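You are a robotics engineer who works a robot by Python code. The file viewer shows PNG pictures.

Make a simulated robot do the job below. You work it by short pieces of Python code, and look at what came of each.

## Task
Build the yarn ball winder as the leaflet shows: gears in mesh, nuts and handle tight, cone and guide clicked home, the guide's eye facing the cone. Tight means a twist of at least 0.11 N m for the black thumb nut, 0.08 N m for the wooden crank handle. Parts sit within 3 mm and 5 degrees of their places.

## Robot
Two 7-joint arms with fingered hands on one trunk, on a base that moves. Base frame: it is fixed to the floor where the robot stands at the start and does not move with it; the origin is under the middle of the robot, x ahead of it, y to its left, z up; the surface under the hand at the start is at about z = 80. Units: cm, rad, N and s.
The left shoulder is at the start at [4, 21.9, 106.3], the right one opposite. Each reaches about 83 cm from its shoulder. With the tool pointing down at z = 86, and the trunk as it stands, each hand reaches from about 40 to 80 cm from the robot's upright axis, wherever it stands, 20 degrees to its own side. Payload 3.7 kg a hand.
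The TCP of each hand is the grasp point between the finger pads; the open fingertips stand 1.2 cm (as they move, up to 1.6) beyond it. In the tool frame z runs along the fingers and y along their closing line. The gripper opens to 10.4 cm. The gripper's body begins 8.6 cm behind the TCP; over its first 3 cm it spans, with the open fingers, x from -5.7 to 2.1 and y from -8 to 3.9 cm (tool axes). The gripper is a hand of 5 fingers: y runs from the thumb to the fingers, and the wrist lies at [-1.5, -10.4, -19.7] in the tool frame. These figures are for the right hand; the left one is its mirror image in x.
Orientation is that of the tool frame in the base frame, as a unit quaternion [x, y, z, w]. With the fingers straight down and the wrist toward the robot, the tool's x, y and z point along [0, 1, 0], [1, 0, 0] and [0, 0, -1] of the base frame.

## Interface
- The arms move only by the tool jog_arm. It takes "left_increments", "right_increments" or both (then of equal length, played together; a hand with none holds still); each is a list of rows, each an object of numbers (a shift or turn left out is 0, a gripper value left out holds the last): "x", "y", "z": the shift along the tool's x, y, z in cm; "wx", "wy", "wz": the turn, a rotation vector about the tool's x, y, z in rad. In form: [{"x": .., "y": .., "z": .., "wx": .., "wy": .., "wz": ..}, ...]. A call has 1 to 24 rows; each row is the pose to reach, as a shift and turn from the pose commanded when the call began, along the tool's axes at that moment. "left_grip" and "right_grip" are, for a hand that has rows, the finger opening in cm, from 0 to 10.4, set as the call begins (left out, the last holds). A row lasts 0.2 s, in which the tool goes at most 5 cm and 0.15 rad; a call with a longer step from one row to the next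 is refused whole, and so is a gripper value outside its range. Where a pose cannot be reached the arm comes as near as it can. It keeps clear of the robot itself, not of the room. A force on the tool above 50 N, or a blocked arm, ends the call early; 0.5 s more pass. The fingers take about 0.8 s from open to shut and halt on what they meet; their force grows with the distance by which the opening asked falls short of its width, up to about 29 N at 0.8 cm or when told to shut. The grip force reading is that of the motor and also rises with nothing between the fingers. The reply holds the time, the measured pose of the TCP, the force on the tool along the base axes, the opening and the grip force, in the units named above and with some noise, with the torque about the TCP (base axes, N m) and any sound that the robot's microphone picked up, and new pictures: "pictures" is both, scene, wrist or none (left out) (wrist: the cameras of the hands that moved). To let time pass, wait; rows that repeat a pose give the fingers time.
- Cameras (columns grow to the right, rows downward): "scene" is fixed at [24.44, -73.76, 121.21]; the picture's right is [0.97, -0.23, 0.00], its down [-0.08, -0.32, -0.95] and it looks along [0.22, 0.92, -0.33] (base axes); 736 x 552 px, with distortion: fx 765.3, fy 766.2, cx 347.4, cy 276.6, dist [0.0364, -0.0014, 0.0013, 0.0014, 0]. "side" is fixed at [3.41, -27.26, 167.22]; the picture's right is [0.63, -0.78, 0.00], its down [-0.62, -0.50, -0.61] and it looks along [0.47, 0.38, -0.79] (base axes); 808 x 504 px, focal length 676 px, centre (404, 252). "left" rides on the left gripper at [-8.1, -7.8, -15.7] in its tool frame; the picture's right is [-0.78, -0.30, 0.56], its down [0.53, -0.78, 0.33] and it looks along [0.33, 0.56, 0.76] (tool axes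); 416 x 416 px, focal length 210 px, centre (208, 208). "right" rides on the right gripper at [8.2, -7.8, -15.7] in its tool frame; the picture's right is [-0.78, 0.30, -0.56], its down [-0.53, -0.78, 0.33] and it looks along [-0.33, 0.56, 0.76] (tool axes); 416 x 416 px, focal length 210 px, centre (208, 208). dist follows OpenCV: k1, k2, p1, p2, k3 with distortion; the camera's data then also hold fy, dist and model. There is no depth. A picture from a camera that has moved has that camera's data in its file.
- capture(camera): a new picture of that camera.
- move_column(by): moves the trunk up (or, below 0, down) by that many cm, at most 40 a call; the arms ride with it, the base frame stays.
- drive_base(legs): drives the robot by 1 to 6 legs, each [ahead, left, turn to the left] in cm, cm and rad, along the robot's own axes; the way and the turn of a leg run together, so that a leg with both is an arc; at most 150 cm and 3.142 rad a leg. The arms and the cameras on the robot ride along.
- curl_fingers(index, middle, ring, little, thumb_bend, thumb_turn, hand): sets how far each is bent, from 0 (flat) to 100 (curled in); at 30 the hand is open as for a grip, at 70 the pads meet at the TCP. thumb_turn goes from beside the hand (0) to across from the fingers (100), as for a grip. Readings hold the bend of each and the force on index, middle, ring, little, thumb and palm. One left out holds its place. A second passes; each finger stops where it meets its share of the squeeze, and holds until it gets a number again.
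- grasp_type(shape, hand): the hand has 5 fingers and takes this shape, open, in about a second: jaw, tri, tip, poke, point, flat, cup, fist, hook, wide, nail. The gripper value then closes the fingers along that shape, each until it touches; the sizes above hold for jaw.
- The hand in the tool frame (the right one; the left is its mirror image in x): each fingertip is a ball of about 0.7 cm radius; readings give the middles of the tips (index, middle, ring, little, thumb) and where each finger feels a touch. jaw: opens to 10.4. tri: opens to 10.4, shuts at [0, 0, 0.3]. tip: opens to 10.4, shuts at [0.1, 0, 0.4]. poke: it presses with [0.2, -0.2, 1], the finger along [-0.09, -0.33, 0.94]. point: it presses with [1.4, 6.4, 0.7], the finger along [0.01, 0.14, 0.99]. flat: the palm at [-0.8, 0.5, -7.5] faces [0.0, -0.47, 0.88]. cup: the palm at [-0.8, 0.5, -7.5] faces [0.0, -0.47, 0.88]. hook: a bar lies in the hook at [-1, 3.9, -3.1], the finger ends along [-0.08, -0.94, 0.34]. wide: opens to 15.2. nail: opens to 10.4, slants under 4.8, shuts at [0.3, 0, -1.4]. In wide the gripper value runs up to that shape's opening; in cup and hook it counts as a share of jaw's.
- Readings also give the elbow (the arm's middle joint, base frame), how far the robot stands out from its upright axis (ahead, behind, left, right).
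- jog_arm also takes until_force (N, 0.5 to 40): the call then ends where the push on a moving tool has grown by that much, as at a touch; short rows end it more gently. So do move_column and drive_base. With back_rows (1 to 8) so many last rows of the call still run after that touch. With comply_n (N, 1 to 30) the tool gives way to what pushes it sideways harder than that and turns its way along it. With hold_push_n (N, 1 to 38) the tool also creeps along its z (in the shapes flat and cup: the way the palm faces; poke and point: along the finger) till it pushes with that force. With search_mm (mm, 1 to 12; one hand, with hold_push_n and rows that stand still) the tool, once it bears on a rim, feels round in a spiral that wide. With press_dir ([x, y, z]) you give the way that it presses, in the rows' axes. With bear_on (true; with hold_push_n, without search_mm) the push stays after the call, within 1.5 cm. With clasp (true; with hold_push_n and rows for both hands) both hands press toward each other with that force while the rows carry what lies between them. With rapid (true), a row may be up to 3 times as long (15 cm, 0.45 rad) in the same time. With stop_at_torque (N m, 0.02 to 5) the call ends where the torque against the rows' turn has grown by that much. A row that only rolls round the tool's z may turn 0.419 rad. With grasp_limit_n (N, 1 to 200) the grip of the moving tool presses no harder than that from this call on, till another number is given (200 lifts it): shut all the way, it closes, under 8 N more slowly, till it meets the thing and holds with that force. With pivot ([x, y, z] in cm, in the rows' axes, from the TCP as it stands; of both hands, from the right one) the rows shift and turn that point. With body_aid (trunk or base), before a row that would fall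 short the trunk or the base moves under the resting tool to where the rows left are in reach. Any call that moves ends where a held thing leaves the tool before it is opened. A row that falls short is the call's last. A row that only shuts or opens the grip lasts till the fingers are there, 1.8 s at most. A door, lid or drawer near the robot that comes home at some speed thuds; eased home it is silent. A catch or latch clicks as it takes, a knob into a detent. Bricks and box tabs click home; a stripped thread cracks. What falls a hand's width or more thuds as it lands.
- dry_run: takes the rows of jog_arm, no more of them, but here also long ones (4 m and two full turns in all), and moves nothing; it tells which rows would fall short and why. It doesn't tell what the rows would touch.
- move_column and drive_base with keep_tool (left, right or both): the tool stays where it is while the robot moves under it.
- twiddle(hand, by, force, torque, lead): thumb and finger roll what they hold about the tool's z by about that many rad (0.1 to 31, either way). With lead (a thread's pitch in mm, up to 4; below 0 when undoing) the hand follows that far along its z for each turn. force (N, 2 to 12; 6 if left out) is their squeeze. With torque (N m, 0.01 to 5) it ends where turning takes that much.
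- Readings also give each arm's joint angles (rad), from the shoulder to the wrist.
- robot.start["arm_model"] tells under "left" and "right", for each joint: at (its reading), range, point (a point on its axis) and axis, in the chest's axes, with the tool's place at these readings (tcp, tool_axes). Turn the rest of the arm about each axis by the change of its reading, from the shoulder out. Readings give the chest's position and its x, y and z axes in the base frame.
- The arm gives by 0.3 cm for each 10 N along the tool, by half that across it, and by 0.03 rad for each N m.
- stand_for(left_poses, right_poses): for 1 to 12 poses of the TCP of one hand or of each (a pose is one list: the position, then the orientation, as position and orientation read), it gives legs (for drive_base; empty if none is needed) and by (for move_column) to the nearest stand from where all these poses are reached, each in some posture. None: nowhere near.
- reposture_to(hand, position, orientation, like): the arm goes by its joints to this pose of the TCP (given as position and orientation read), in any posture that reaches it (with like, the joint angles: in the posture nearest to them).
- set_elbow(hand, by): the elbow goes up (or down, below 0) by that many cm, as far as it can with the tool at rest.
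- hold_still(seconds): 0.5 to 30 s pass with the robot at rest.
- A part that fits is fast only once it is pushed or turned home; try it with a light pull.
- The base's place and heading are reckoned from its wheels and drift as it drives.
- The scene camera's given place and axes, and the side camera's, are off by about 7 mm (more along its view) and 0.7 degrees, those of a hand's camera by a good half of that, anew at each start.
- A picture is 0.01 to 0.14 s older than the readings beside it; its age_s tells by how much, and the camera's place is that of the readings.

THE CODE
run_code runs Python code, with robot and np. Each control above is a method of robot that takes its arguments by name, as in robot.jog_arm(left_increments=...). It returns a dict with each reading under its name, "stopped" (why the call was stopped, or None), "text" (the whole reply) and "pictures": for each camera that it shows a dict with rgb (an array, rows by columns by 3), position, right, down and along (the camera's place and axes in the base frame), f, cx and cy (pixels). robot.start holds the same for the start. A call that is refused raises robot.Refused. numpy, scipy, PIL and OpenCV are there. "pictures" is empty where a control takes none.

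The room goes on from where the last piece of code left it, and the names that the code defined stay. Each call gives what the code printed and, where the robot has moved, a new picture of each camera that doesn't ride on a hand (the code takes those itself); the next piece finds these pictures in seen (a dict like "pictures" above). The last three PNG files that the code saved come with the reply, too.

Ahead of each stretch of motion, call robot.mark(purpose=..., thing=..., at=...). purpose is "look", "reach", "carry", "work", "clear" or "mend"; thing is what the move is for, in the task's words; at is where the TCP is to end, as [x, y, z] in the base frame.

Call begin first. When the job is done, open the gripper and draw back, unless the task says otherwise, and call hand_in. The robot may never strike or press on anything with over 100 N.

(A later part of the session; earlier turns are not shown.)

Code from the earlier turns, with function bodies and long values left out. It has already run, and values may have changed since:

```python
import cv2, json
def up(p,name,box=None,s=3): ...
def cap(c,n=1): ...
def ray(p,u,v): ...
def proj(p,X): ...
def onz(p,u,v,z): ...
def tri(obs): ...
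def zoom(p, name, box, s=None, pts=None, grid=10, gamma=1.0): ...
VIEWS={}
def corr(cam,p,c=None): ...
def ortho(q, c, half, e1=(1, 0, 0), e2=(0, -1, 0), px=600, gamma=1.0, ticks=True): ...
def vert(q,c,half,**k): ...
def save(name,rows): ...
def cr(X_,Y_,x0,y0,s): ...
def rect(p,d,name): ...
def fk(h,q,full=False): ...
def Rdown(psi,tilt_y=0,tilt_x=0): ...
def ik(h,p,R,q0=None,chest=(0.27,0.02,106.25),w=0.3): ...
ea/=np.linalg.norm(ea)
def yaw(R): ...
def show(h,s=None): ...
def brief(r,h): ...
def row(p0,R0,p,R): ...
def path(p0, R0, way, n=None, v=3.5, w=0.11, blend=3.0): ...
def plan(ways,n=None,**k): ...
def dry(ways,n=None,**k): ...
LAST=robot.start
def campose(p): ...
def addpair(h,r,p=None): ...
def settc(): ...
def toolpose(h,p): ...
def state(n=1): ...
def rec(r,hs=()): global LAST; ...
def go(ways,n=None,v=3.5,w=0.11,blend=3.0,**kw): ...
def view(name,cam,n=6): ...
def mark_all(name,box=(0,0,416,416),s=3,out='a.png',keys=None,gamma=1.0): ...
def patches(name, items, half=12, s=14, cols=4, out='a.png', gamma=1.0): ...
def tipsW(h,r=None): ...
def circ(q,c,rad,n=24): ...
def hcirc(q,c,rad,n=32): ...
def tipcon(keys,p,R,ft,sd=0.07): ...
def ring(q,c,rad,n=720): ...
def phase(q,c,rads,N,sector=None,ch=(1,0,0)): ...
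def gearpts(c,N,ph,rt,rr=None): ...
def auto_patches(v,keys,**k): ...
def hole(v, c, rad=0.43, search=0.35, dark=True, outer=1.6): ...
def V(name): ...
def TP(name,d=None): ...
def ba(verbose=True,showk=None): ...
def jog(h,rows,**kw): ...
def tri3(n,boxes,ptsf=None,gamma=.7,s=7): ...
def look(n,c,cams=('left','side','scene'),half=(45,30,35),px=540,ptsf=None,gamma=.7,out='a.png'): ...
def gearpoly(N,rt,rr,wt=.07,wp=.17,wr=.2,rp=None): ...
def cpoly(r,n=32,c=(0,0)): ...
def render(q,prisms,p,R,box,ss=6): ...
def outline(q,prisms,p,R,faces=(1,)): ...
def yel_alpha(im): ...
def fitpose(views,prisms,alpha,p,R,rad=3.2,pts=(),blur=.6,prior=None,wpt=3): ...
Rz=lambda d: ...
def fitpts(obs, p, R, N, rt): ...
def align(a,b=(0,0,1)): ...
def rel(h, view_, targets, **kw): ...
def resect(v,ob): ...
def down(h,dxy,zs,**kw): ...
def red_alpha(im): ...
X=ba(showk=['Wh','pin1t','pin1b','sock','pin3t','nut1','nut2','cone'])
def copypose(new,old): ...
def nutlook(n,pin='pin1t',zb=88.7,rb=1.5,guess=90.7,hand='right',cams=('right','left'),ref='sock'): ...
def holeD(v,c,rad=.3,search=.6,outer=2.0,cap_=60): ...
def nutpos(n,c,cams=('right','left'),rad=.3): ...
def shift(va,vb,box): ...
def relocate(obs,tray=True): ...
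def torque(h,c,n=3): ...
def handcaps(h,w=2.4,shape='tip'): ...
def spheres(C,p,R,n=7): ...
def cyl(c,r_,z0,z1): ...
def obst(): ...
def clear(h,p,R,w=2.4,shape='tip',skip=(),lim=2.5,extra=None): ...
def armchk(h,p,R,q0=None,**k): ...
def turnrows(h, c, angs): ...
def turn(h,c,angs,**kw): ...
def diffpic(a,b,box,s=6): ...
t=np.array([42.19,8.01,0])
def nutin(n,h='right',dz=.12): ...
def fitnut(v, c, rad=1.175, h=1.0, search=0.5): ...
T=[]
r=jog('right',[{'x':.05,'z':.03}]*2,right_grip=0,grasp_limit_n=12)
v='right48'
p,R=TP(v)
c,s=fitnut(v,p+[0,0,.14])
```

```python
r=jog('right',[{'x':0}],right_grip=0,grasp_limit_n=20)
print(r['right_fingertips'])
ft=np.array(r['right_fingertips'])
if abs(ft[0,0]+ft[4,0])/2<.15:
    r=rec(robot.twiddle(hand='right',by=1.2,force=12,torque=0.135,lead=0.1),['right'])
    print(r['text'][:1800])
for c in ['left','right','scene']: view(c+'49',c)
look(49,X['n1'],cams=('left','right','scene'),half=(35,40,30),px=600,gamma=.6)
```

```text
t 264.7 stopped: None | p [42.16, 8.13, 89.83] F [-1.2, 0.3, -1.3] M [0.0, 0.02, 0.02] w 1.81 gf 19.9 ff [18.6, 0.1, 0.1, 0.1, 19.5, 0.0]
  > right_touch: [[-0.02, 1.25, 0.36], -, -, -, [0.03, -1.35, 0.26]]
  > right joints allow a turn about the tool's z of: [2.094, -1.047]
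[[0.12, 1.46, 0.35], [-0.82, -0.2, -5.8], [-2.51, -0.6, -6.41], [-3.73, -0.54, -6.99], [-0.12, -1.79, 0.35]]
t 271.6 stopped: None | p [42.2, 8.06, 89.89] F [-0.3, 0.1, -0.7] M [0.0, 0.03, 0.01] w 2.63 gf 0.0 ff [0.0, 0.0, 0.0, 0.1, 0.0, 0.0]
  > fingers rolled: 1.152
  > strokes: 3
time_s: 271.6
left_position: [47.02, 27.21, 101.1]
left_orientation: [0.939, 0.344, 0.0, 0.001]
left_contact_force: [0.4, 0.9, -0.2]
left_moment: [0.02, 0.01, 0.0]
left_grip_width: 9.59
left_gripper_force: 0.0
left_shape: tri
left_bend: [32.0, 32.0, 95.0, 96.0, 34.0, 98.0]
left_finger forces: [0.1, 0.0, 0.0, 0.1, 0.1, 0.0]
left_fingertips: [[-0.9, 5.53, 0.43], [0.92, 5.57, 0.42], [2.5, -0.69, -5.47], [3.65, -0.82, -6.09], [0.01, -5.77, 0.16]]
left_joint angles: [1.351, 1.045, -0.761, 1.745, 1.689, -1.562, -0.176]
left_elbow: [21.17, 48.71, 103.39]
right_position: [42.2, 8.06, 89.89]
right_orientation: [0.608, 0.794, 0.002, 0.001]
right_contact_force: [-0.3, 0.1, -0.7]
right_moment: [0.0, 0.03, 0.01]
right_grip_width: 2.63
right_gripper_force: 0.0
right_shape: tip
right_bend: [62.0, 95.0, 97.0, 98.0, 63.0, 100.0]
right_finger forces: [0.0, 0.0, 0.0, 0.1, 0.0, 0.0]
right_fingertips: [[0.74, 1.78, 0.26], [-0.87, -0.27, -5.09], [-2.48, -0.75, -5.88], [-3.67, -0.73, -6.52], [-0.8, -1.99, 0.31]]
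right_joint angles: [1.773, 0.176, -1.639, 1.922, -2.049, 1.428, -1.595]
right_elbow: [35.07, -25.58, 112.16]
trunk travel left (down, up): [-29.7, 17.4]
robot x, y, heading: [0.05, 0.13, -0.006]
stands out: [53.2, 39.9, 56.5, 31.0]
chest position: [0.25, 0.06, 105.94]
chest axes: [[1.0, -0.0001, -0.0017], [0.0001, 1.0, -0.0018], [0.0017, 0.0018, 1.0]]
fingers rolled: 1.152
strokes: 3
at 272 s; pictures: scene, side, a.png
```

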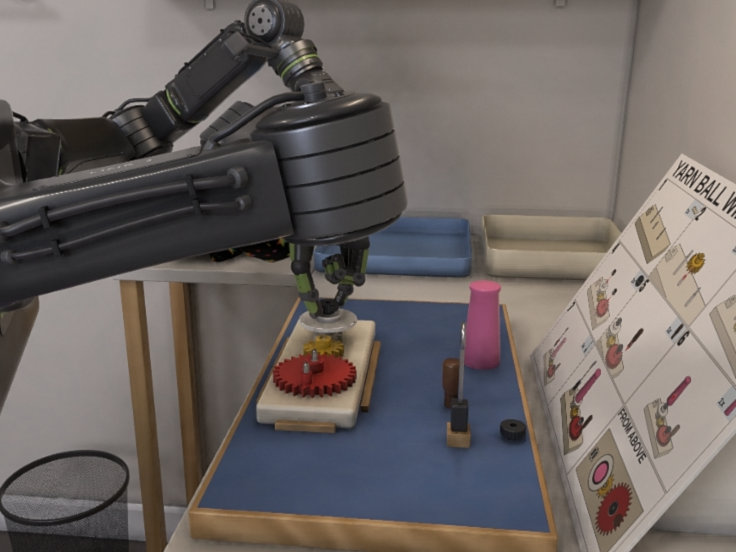

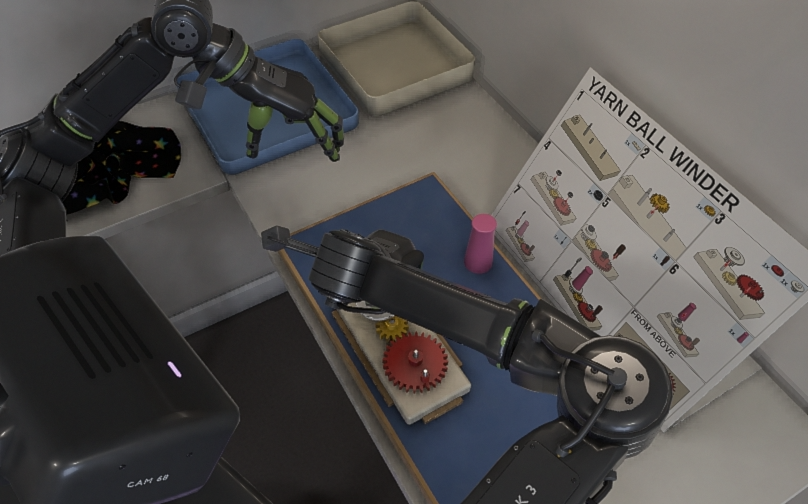

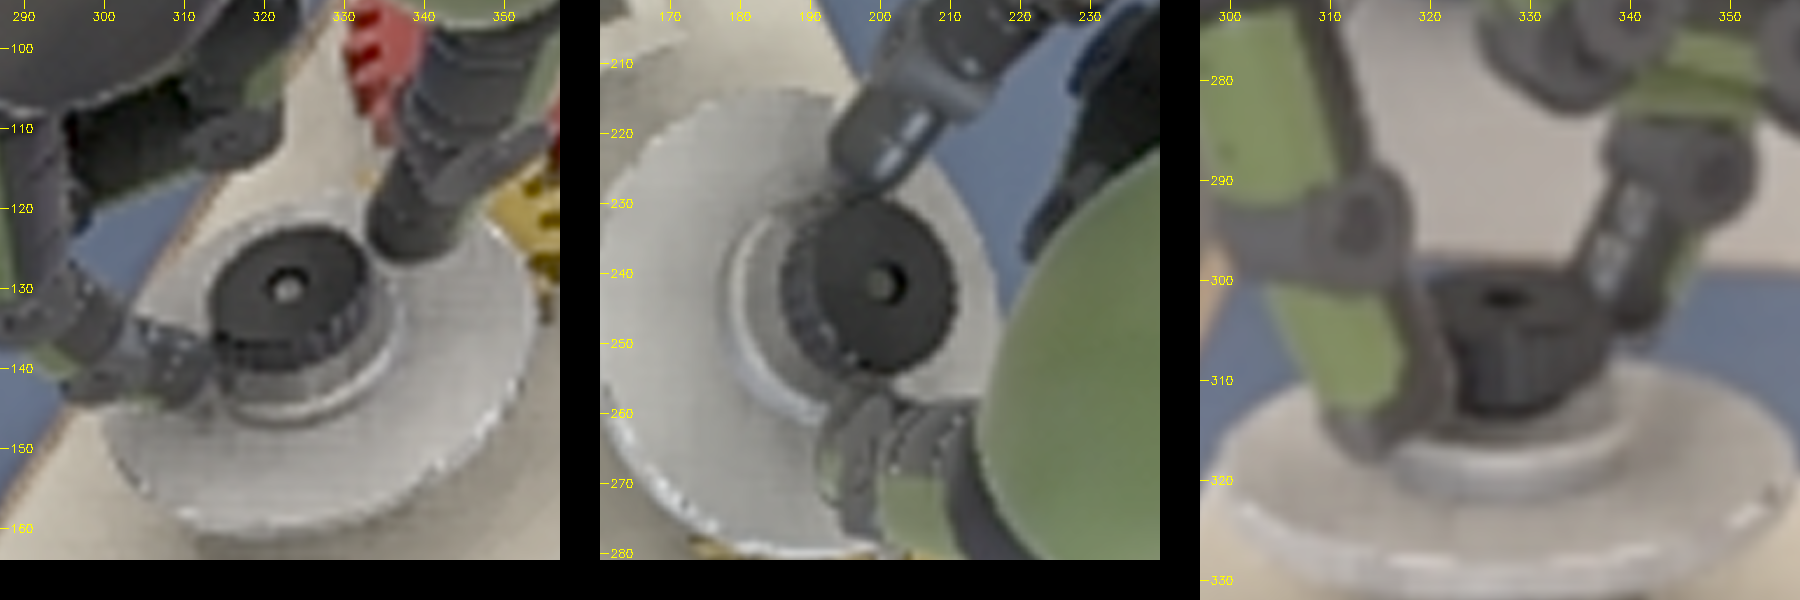

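```python
v='right49';p,R=TP(v);c,s=fitnut(v,p+[0,0,.12]);print((R.T@(c-p)).round(2),s,p)
r=rec(robot.twiddle(hand='right',by=2.0,force=12,torque=0.135,lead=0.1),['right'])
print(r['right_fingertips'],r['right_position'])
for c in ['left','right','scene']: view(c+'50',c)
v='right50';p,R=TP(v);c,s=fitnut(v,p+[0,0,.12]);print((R.T@(c-p)).round(2),s,p)
look(50,X['n1'],cams=('left','right','scene'),half=(35,40,30),px=600,gamma=.6)
```

```text
[ 0.1   0.03 -0.12] 34.556988 [42.18  8.07 89.91]
t 284.8 stopped: None | p [42.2, 8.07, 89.89] F [0.0, 0.8, -0.8] M [0.03, 0.0, 0.02] w 2.42 gf 0.0 ff [0.0, 0.0, 0.0, 0.0, 0.1, 0.1]
  > fingers rolled: 2.007
  > strokes: 5
[[0.75, 2.08, 0.39], [-0.89, -0.31, -5.21], [-2.49, -0.6, -5.93], [-3.67, -0.73, -6.52], [-0.91, -1.83, 0.31]] [42.2, 8.07, 89.89]
[ 0.07  0.04 -0.12] 37.455708 [42.18  8.08 89.91]
at 285 s; pictures: scene, side, a.png
```

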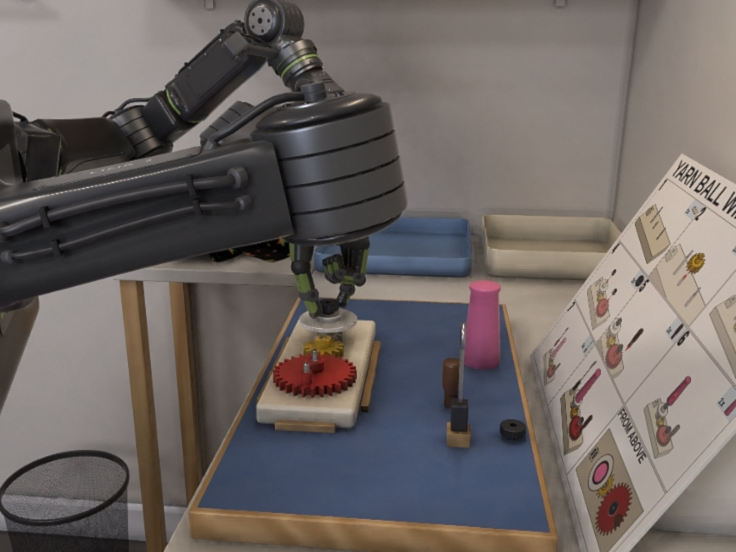

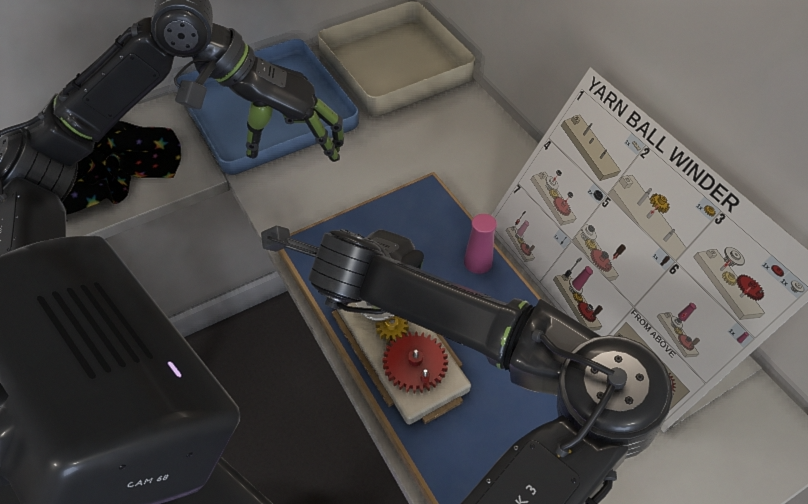

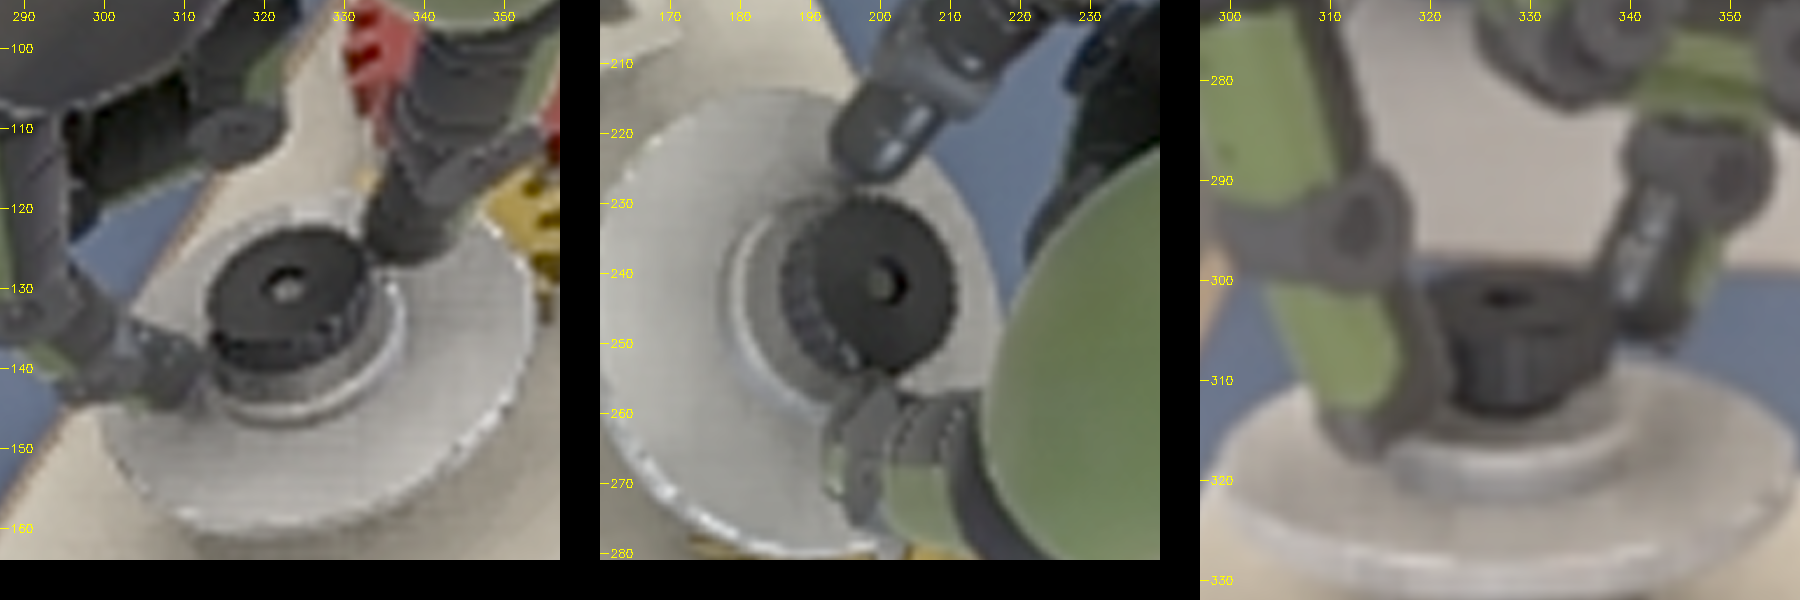

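```python
r=jog('right',[{'x':.03}]*3,right_grip=0,grasp_limit_n=20)
print(r['right_fingertips'])
v='right51';view(v,'right',8);p,R=TP(v);c,s=fitnut(v,p+[0,0,.12]);print((R.T@(c-p)).round(2),s,p)
T=[zoom(V('right%d'%n),None,(180,222,220,262),11,gamma=.5) for n in (47,49,50,51)];save('a.png',[T])
```

```text
t 286.5 stopped: None | p [41.7, 8.38, 90.2] F [-9.6, 5.0, 5.5] M [-0.04, -0.05, 0.01] w 0.97 gf 19.9 ff [0.0, 0.0, 0.0, 0.0, 18.2, 0.0]
  > right_touch: [-, -, -, -, [-0.38, 0.06, -0.02]]
  > right joints allow a turn about the tool's z of: [2.094, -0.873]
[[0.46, -0.02, -0.22], [-0.91, -0.38, -5.68], [-2.4, -0.59, -6.43], [-3.69, -0.73, -6.93], [-0.66, -0.19, -0.06]]
[-0.5   0.38 -0.12] 19.280788 [41.68  8.31 90.18]
at 287 s; pictures: scene, side, a.png
```

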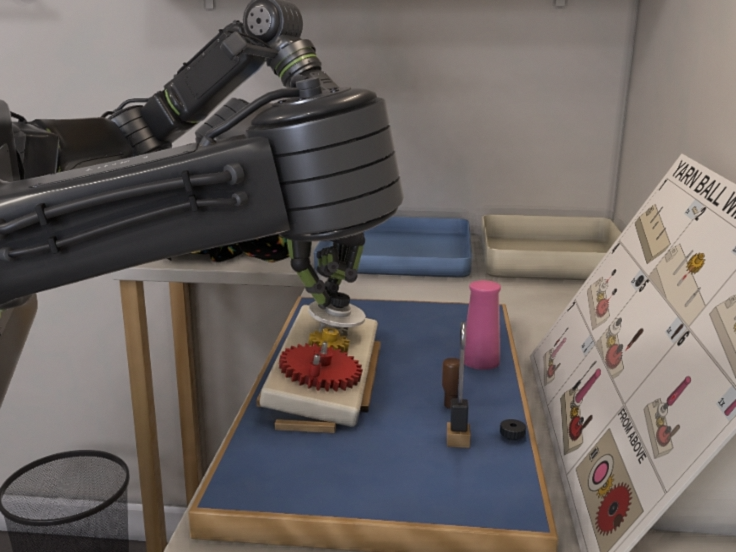

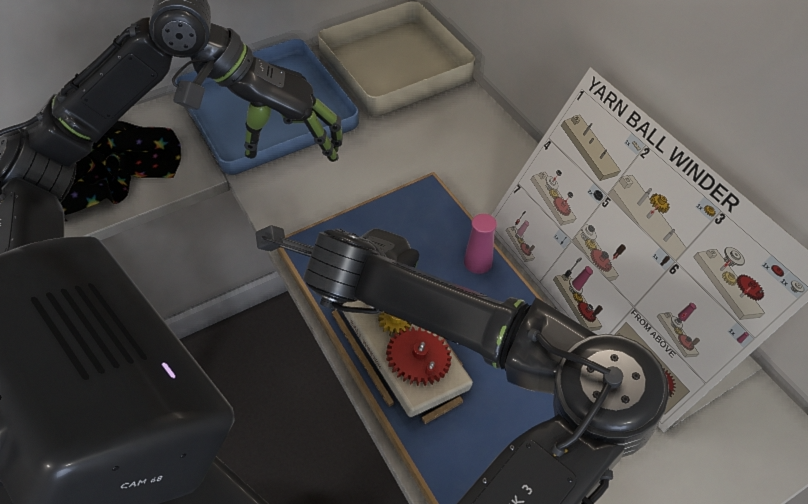

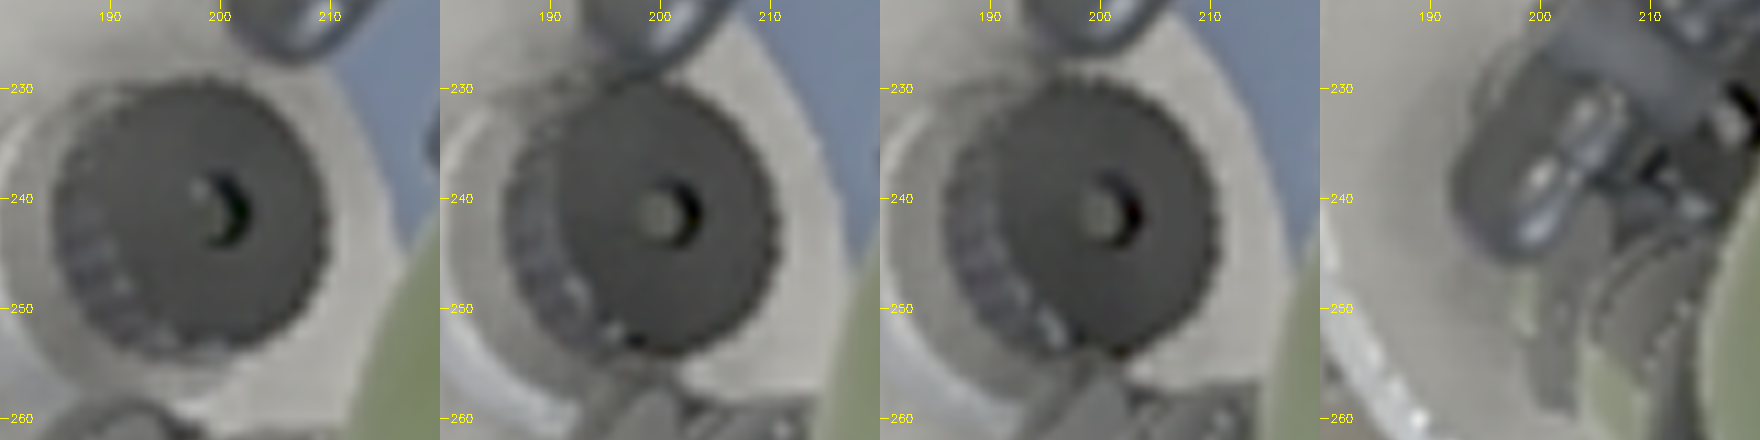

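```python
for c in ['left','right','scene','side']: view(c+'51',c)
save('a.png',[[zoom(V('left51'),None,(250,40,416,230),5,gamma=.8),zoom(V('right51'),None,(130,160,296,350),5,gamma=.8)]])
save('b.png',[[zoom(V('scene51'),None,(240,270,400,450),5),zoom(V('side51'),None,(320,260,480,440),5)]])
show('right')
```

```text
right p [41.68  8.31 90.18] yaw 15.7 z-axis [ 0.    0.01 -1.  ] F [-9.6  5.   5.5] M [-0.04 -0.05  0.01] w 0.97 ff [ 0.   0.   0.   0.  18.2  0. ] q [ 1.78  0.17 -1.63  1.93 -2.05  1.43 -1.59] chest [  0.02   0.39 105.96]
at 287 s; pictures: a.png, b.png
```

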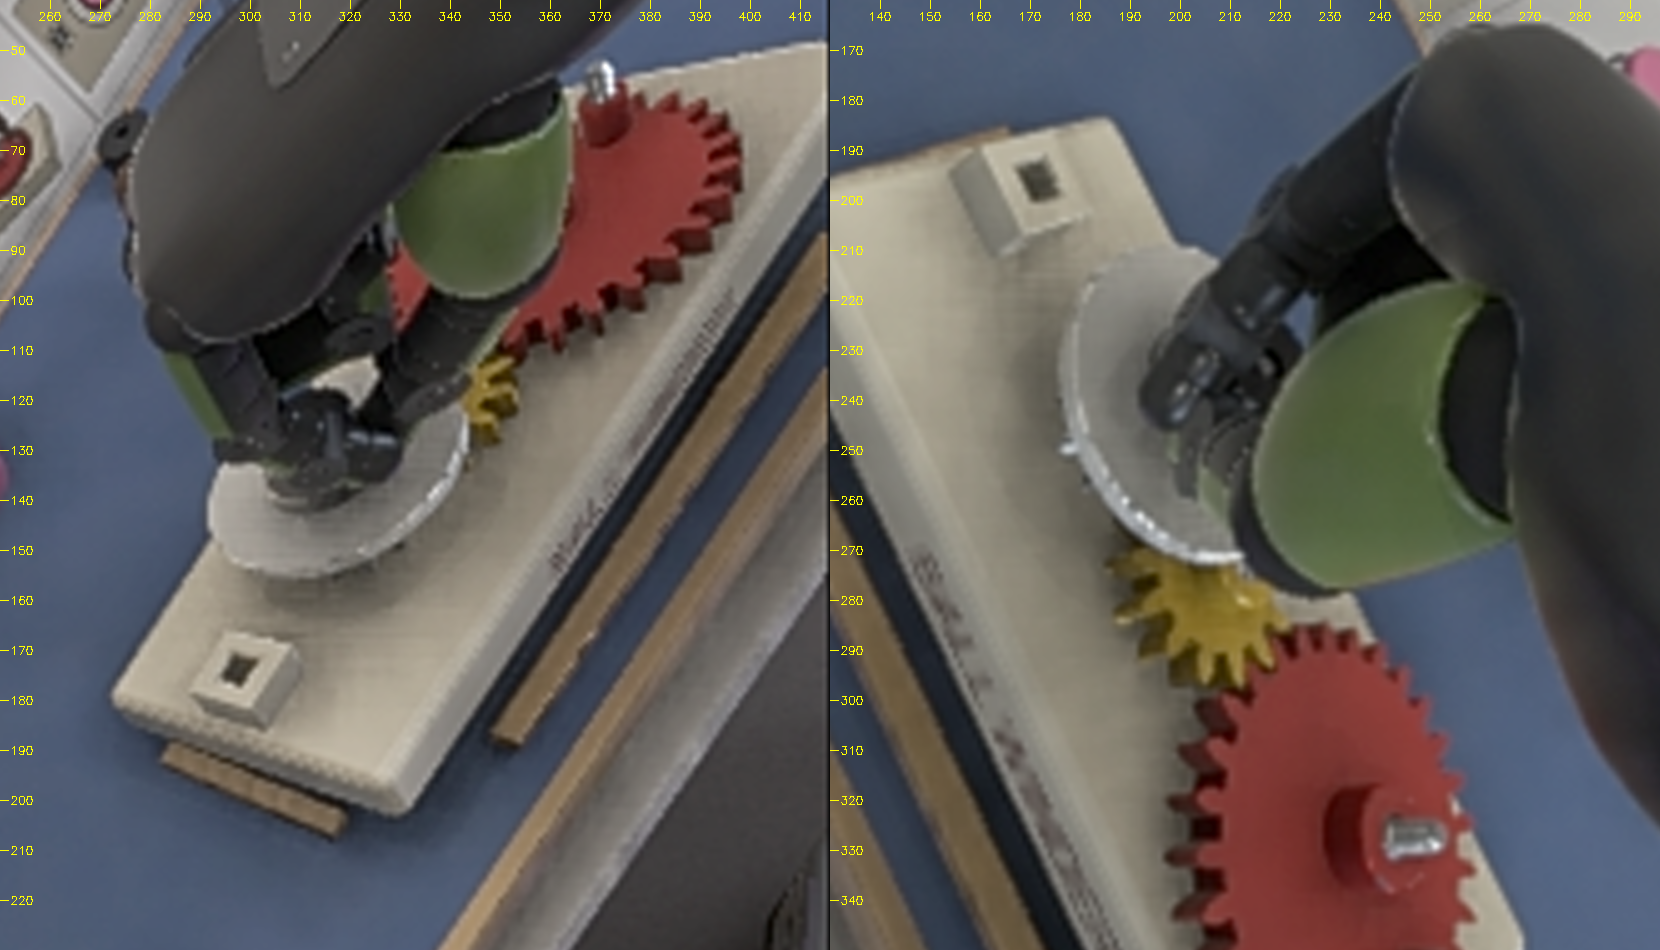

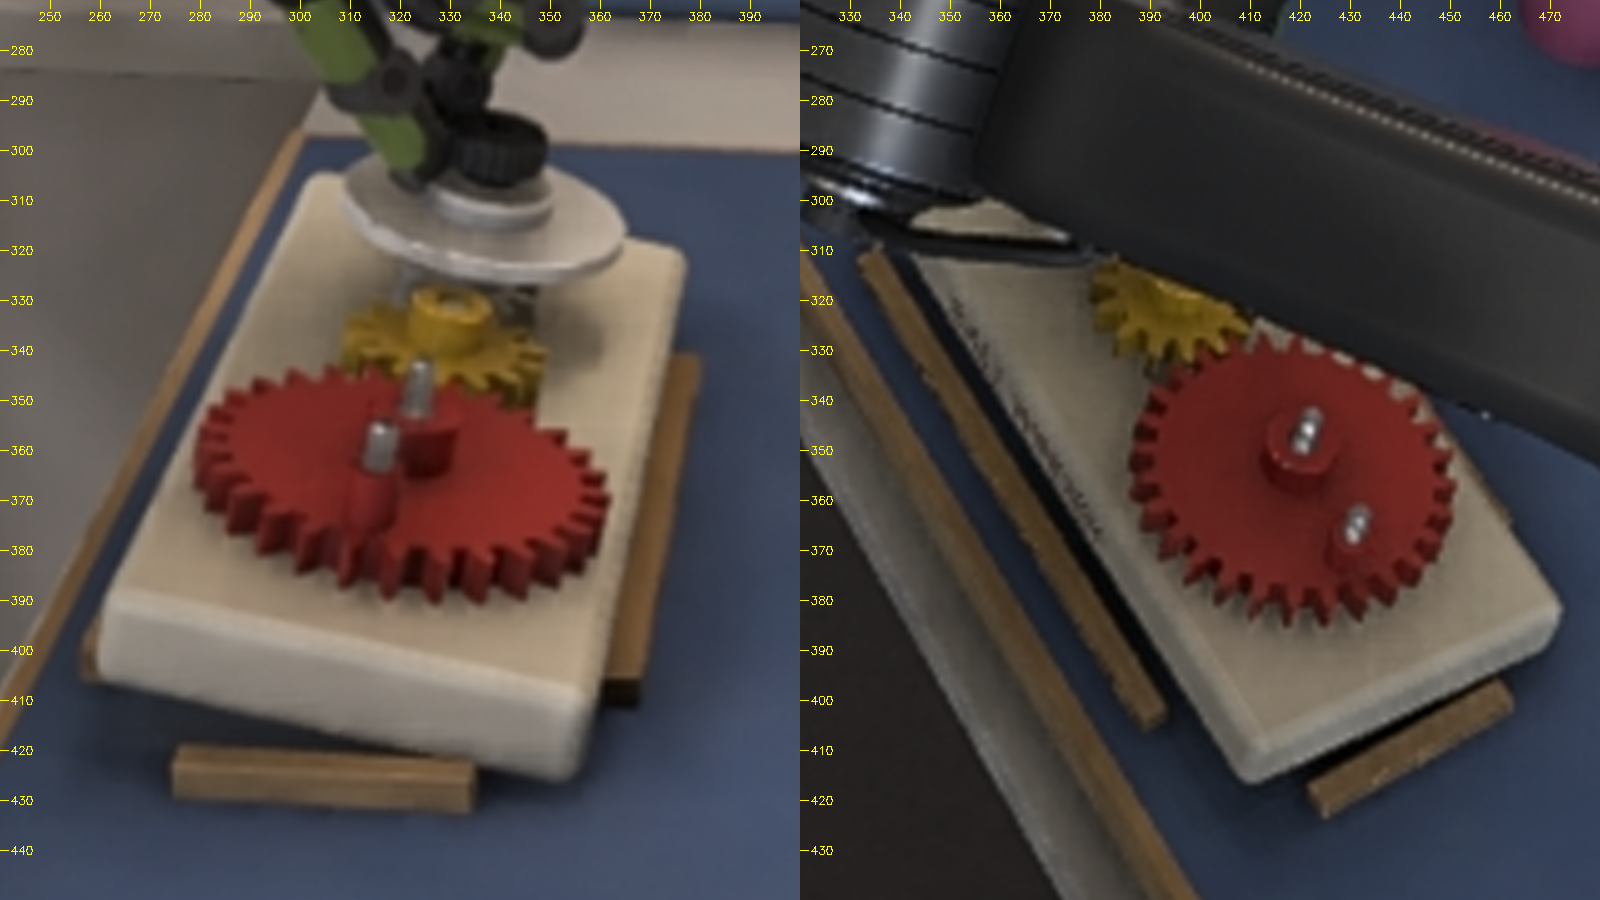

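```python
robot.mark(purpose='mend',thing='base',at=(np.array([42.2,8.07,89.9])-2.6*ea).round(1).tolist())
p,R=state()['right'];d=R.T@(-ea)
r=jog('right',[dict(zip('xyz',map(float,d*s))) for s in np.arange(1,12)*.24])
print(r['right_fingertips']);print([l for l in r['text'].split('\n') if 'sound' in l.lower() or 'heard' in l.lower()])
for c in ['left','right','scene','side']: view(c+'52',c)
save('a.png',[[zoom(V('left52'),None,(250,40,416,230),5,gamma=.8),zoom(V('right52'),None,(130,160,296,350),5,gamma=.8)]])
save('b.png',[[zoom(V('scene52'),None,(240,270,400,450),5),zoom(V('side52'),None,(320,260,480,440),5)]])
```

```text
t 288.9 stopped: stopped in row 10 (right hand): the held thing left the tool; the commanded pose is now the measured one | p [40.36, 8.67, 89.78] F [-1.8, 1.4, 0.3] M [0.01, 0.0, 0.01] w 0.0 gf 13.3 ff [0.0, 0.0, 0.0, 0.1, 0.0, 0.0]
  > right joints allow a turn about the tool's z of: [2.094, -1.047]
  > stopped in row 10 (right hand): the held thing left the tool; the commanded pose is now the measured one
[[0.21, 0.1, 0.3], [-0.85, -0.4, -4.65], [-2.49, -0.69, -5.63], [-3.55, -0.86, -6.26], [-0.66, -0.56, 0.21]]
[]
at 289 s; pictures: scene, side, a.png, b.png
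```

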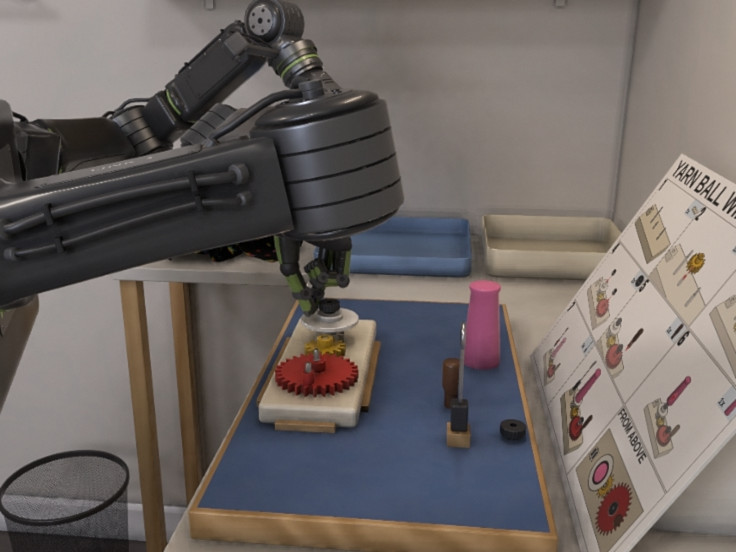

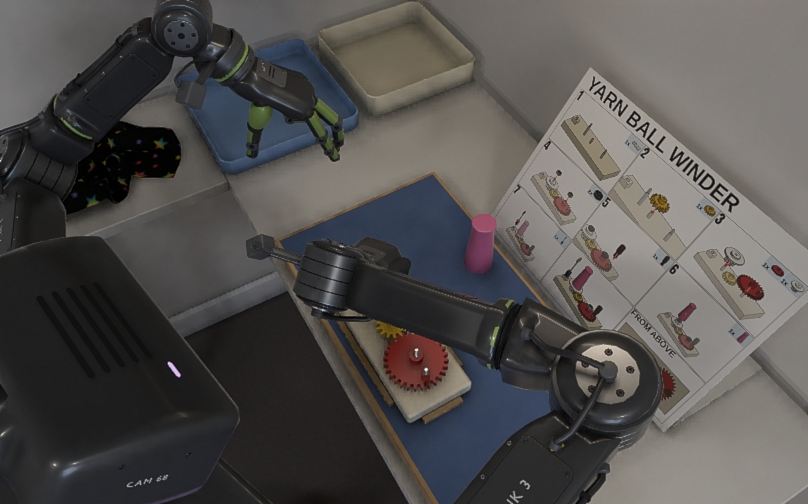

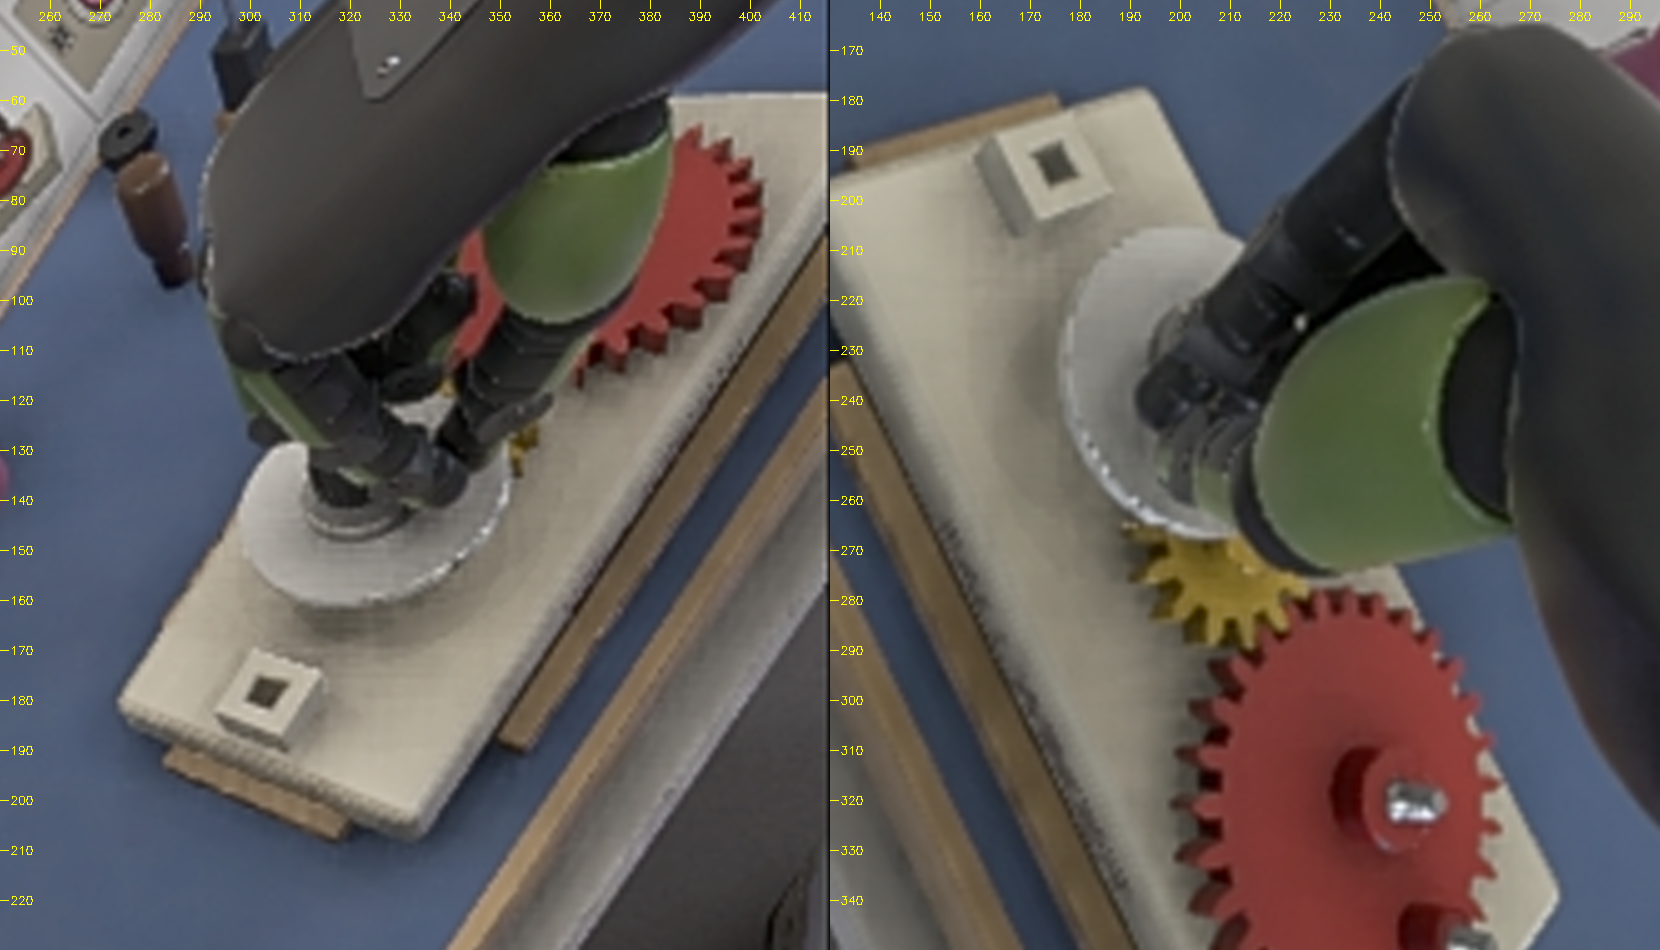

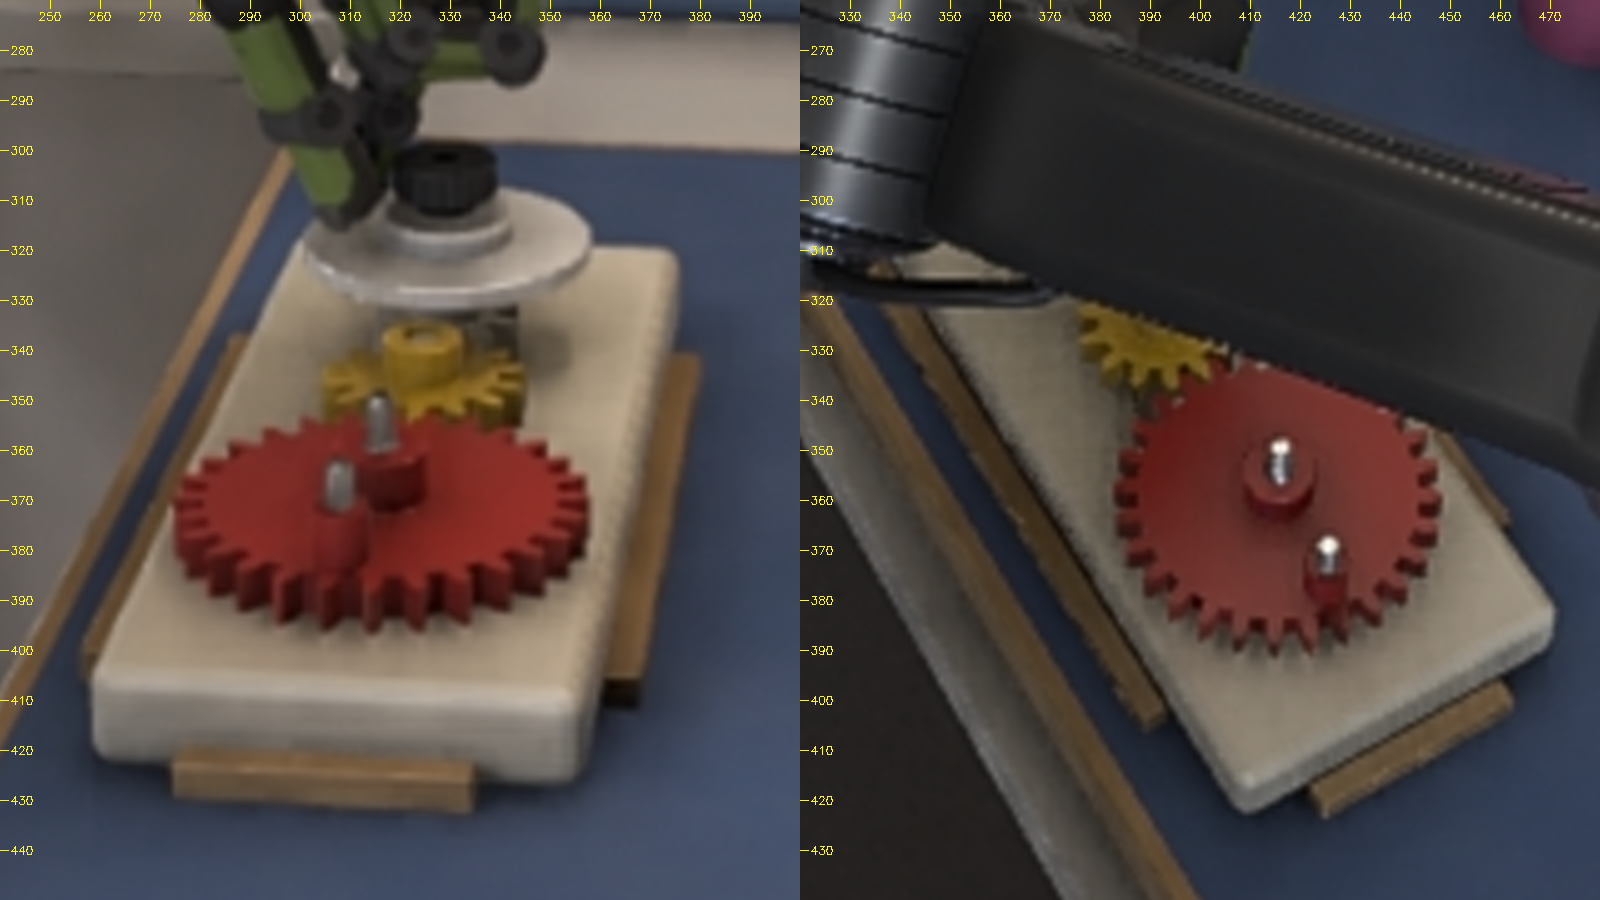

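```python
def edge(prof,i0,i1,sign):
    g=np.gradient(prof)*sign;i=i0+np.argmax(g[i0:i1]);w=np.clip(g[i-2:i+3],0,None);return (w*np.arange(i-2,i+3)).sum()/w.sum()
names=[k for k in VIEWS if k.startswith('scene') and k[5:].isdigit() and int(k[5:])>=30]
for k in names:
    im=V(k)['rgb'].astype(float).mean(2)
    cx=329 if k=='scene52' else 327
    pr=im[:,cx-2:cx+3].mean(1)
    try:
        t,b,d=edge(pr,290,302,-1),edge(pr,308,317,1),edge(pr,328,338,-1);print(k,'top %.2f bot %.2f disc %.2f | %.2f %.2f'%(t,b,d,d-t,d-b))
    except Exception as e: print(k,e)
T=[zoom(V('scene%d'%n),None,(312,294,344,320),12,gamma=.45) for n in (46,47,49,50,52)];save('a.png',[T])
T=[zoom(V('left%d'%n),None,(306,118,340,148),11,gamma=.45) for n in (43,46,47,49,50)];save('b.png',[T])
```

```text
scene30 top 297.42 bot 315.59 disc 331.29 | 33.87 15.69
scene31 top 297.25 bot 315.74 disc 330.85 | 33.60 15.11
scene32 top 297.22 bot 315.77 disc 330.93 | 33.71 15.15
scene33 top 297.17 bot 315.43 disc 330.79 | 33.62 15.36
scene34 top 297.14 bot 315.44 disc 330.84 | 33.70 15.40
scene38 top 297.18 bot 315.43 disc 330.85 | 33.68 15.42
scene39 top 297.17 bot 315.50 disc 330.80 | 33.63 15.30
scene40 top 297.17 bot 315.36 disc 330.66 | 33.50 15.30
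scene41 top 297.40 bot 315.81 disc 331.85 | 34.44 16.04
scene42 top 297.42 bot 315.84 disc 331.84 | 34.42 16.01
scene43 top 297.43 bot 315.84 disc 331.84 | 34.41 16.00
scene44 top 297.45 bot 315.80 disc 331.89 | 34.44 16.10
scene45 top 297.08 bot 315.45 disc 331.04 | 33.95 15.58
scene46 top 297.88 bot 314.63 disc 331.98 | 34.09 17.35
scene47 top 297.80 bot 316.46 disc 331.97 | 34.18 15.51
scene49 top 297.88 bot 316.37 disc 332.00 | 34.12 15.63
scene50 top 297.85 bot 316.32 disc 331.99 | 34.15 15.68
scene51 top 299.37 bot 307.23 disc 333.56 | 34.19 26.33
scene52 top 297.93 bot 315.83 disc 331.79 | 33.86 15.95
at 289 s; pictures: a.png, b.png
```

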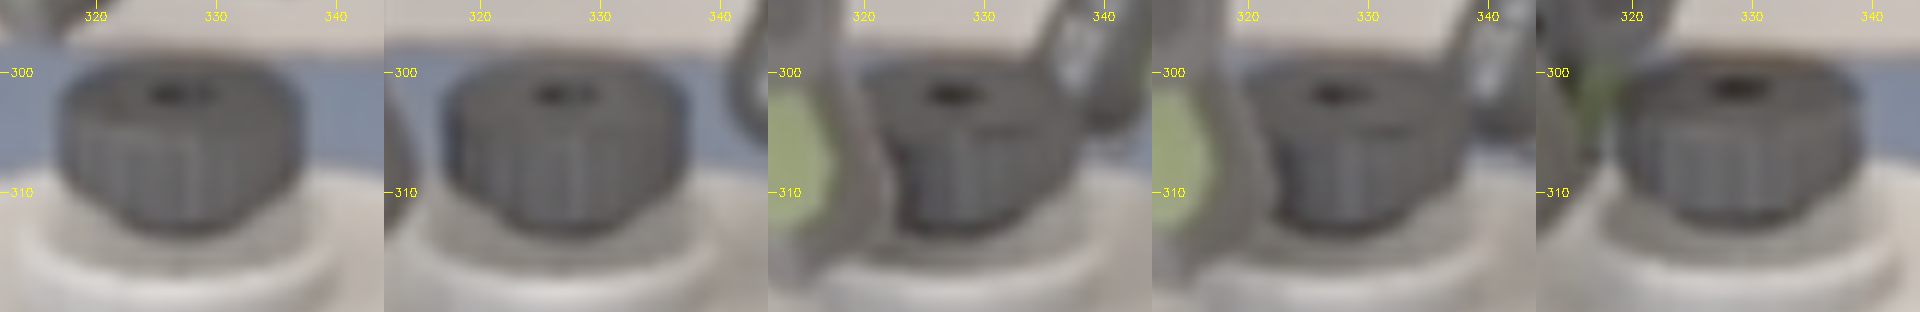

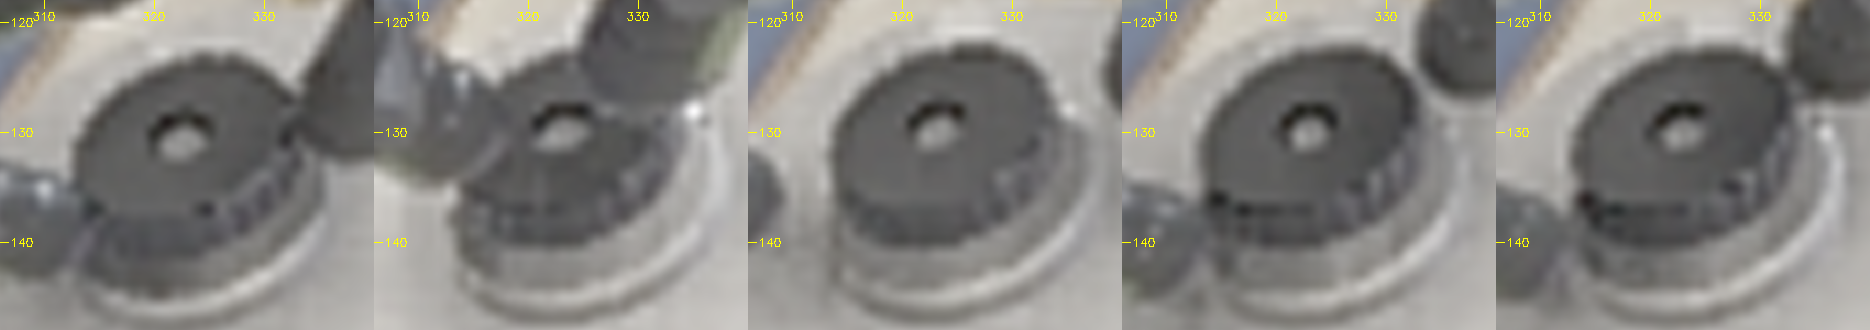

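```python
robot.mark(purpose='mend',thing='black thumb nut on the white gear',at=[42.4,8.05,91.3])
p,R=state()['right']
r=jog('right',[row(p,R,p-.3*ea+[0,0,.5],R),row(p,R,p-.2*ea+[0,0,1.7],R)],right_grip=0.6,grasp_limit_n=12)
p,R=state()['right'];t=np.array([42.42,8.06,91.3])
r=jog('right',[row(p,R,p*.6+t*.4+[0,0,.2],R),row(p,R,p*.15+t*.85+[0,0,.1],R),row(p,R,t,R)],right_grip=3.5)
print(r['right_fingertips'])
for c in ['left','right','scene']: view(c+'53',c,8)
v='right53';p,R=TP(v);c,s=fitnut(v,[42.35,8.05,90.02]);print(c,(R.T@(c-p)).round(2),s,p)
print('sock',onz(V(v),*hole(v,X['sock'],.5,search=.6),86.34))
look(53,c,cams=('left','right','scene'),half=(35,40,30),px=600,gamma=.6,ptsf=lambda q:np.vstack([hcirc(q,c,1.175,24),hcirc(q,c-[0,0,1],1.175,24)]))
```

```text
t 289.7 stopped: None | p [40.18, 8.75, 91.35] F [0.2, 0.2, -0.6] M [-0.01, 0.01, 0.02] w 0.7 gf 0.1 ff [0.0, 0.0, 0.0, 0.1, 0.0, 0.1]
  > right joints allow a turn about the tool's z of: [1.92, -1.047]
t 290.7 stopped: None | p [42.23, 7.95, 91.19] F [0.0, -0.1, 0.5] M [0.03, 0.0, 0.01] w 3.53 gf 0.1 ff [0.0, 0.0, 0.0, 0.1, 0.0, 0.1]
  > right joints allow a turn about the tool's z of: [1.92, -0.873]
[[-0.02, 2.5, 0.44], [-0.85, -0.4, -4.65], [-2.42, -0.75, -5.5], [-3.58, -0.81, -6.16], [-0.02, -2.48, 0.25]]
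[42.45  8.18 90.02] [0.16 0.15 1.23] 39.96211 [42.35  7.98 91.25]
sock [44.48 13.56 86.34]
at 291 s; pictures: scene, side, a.png
```

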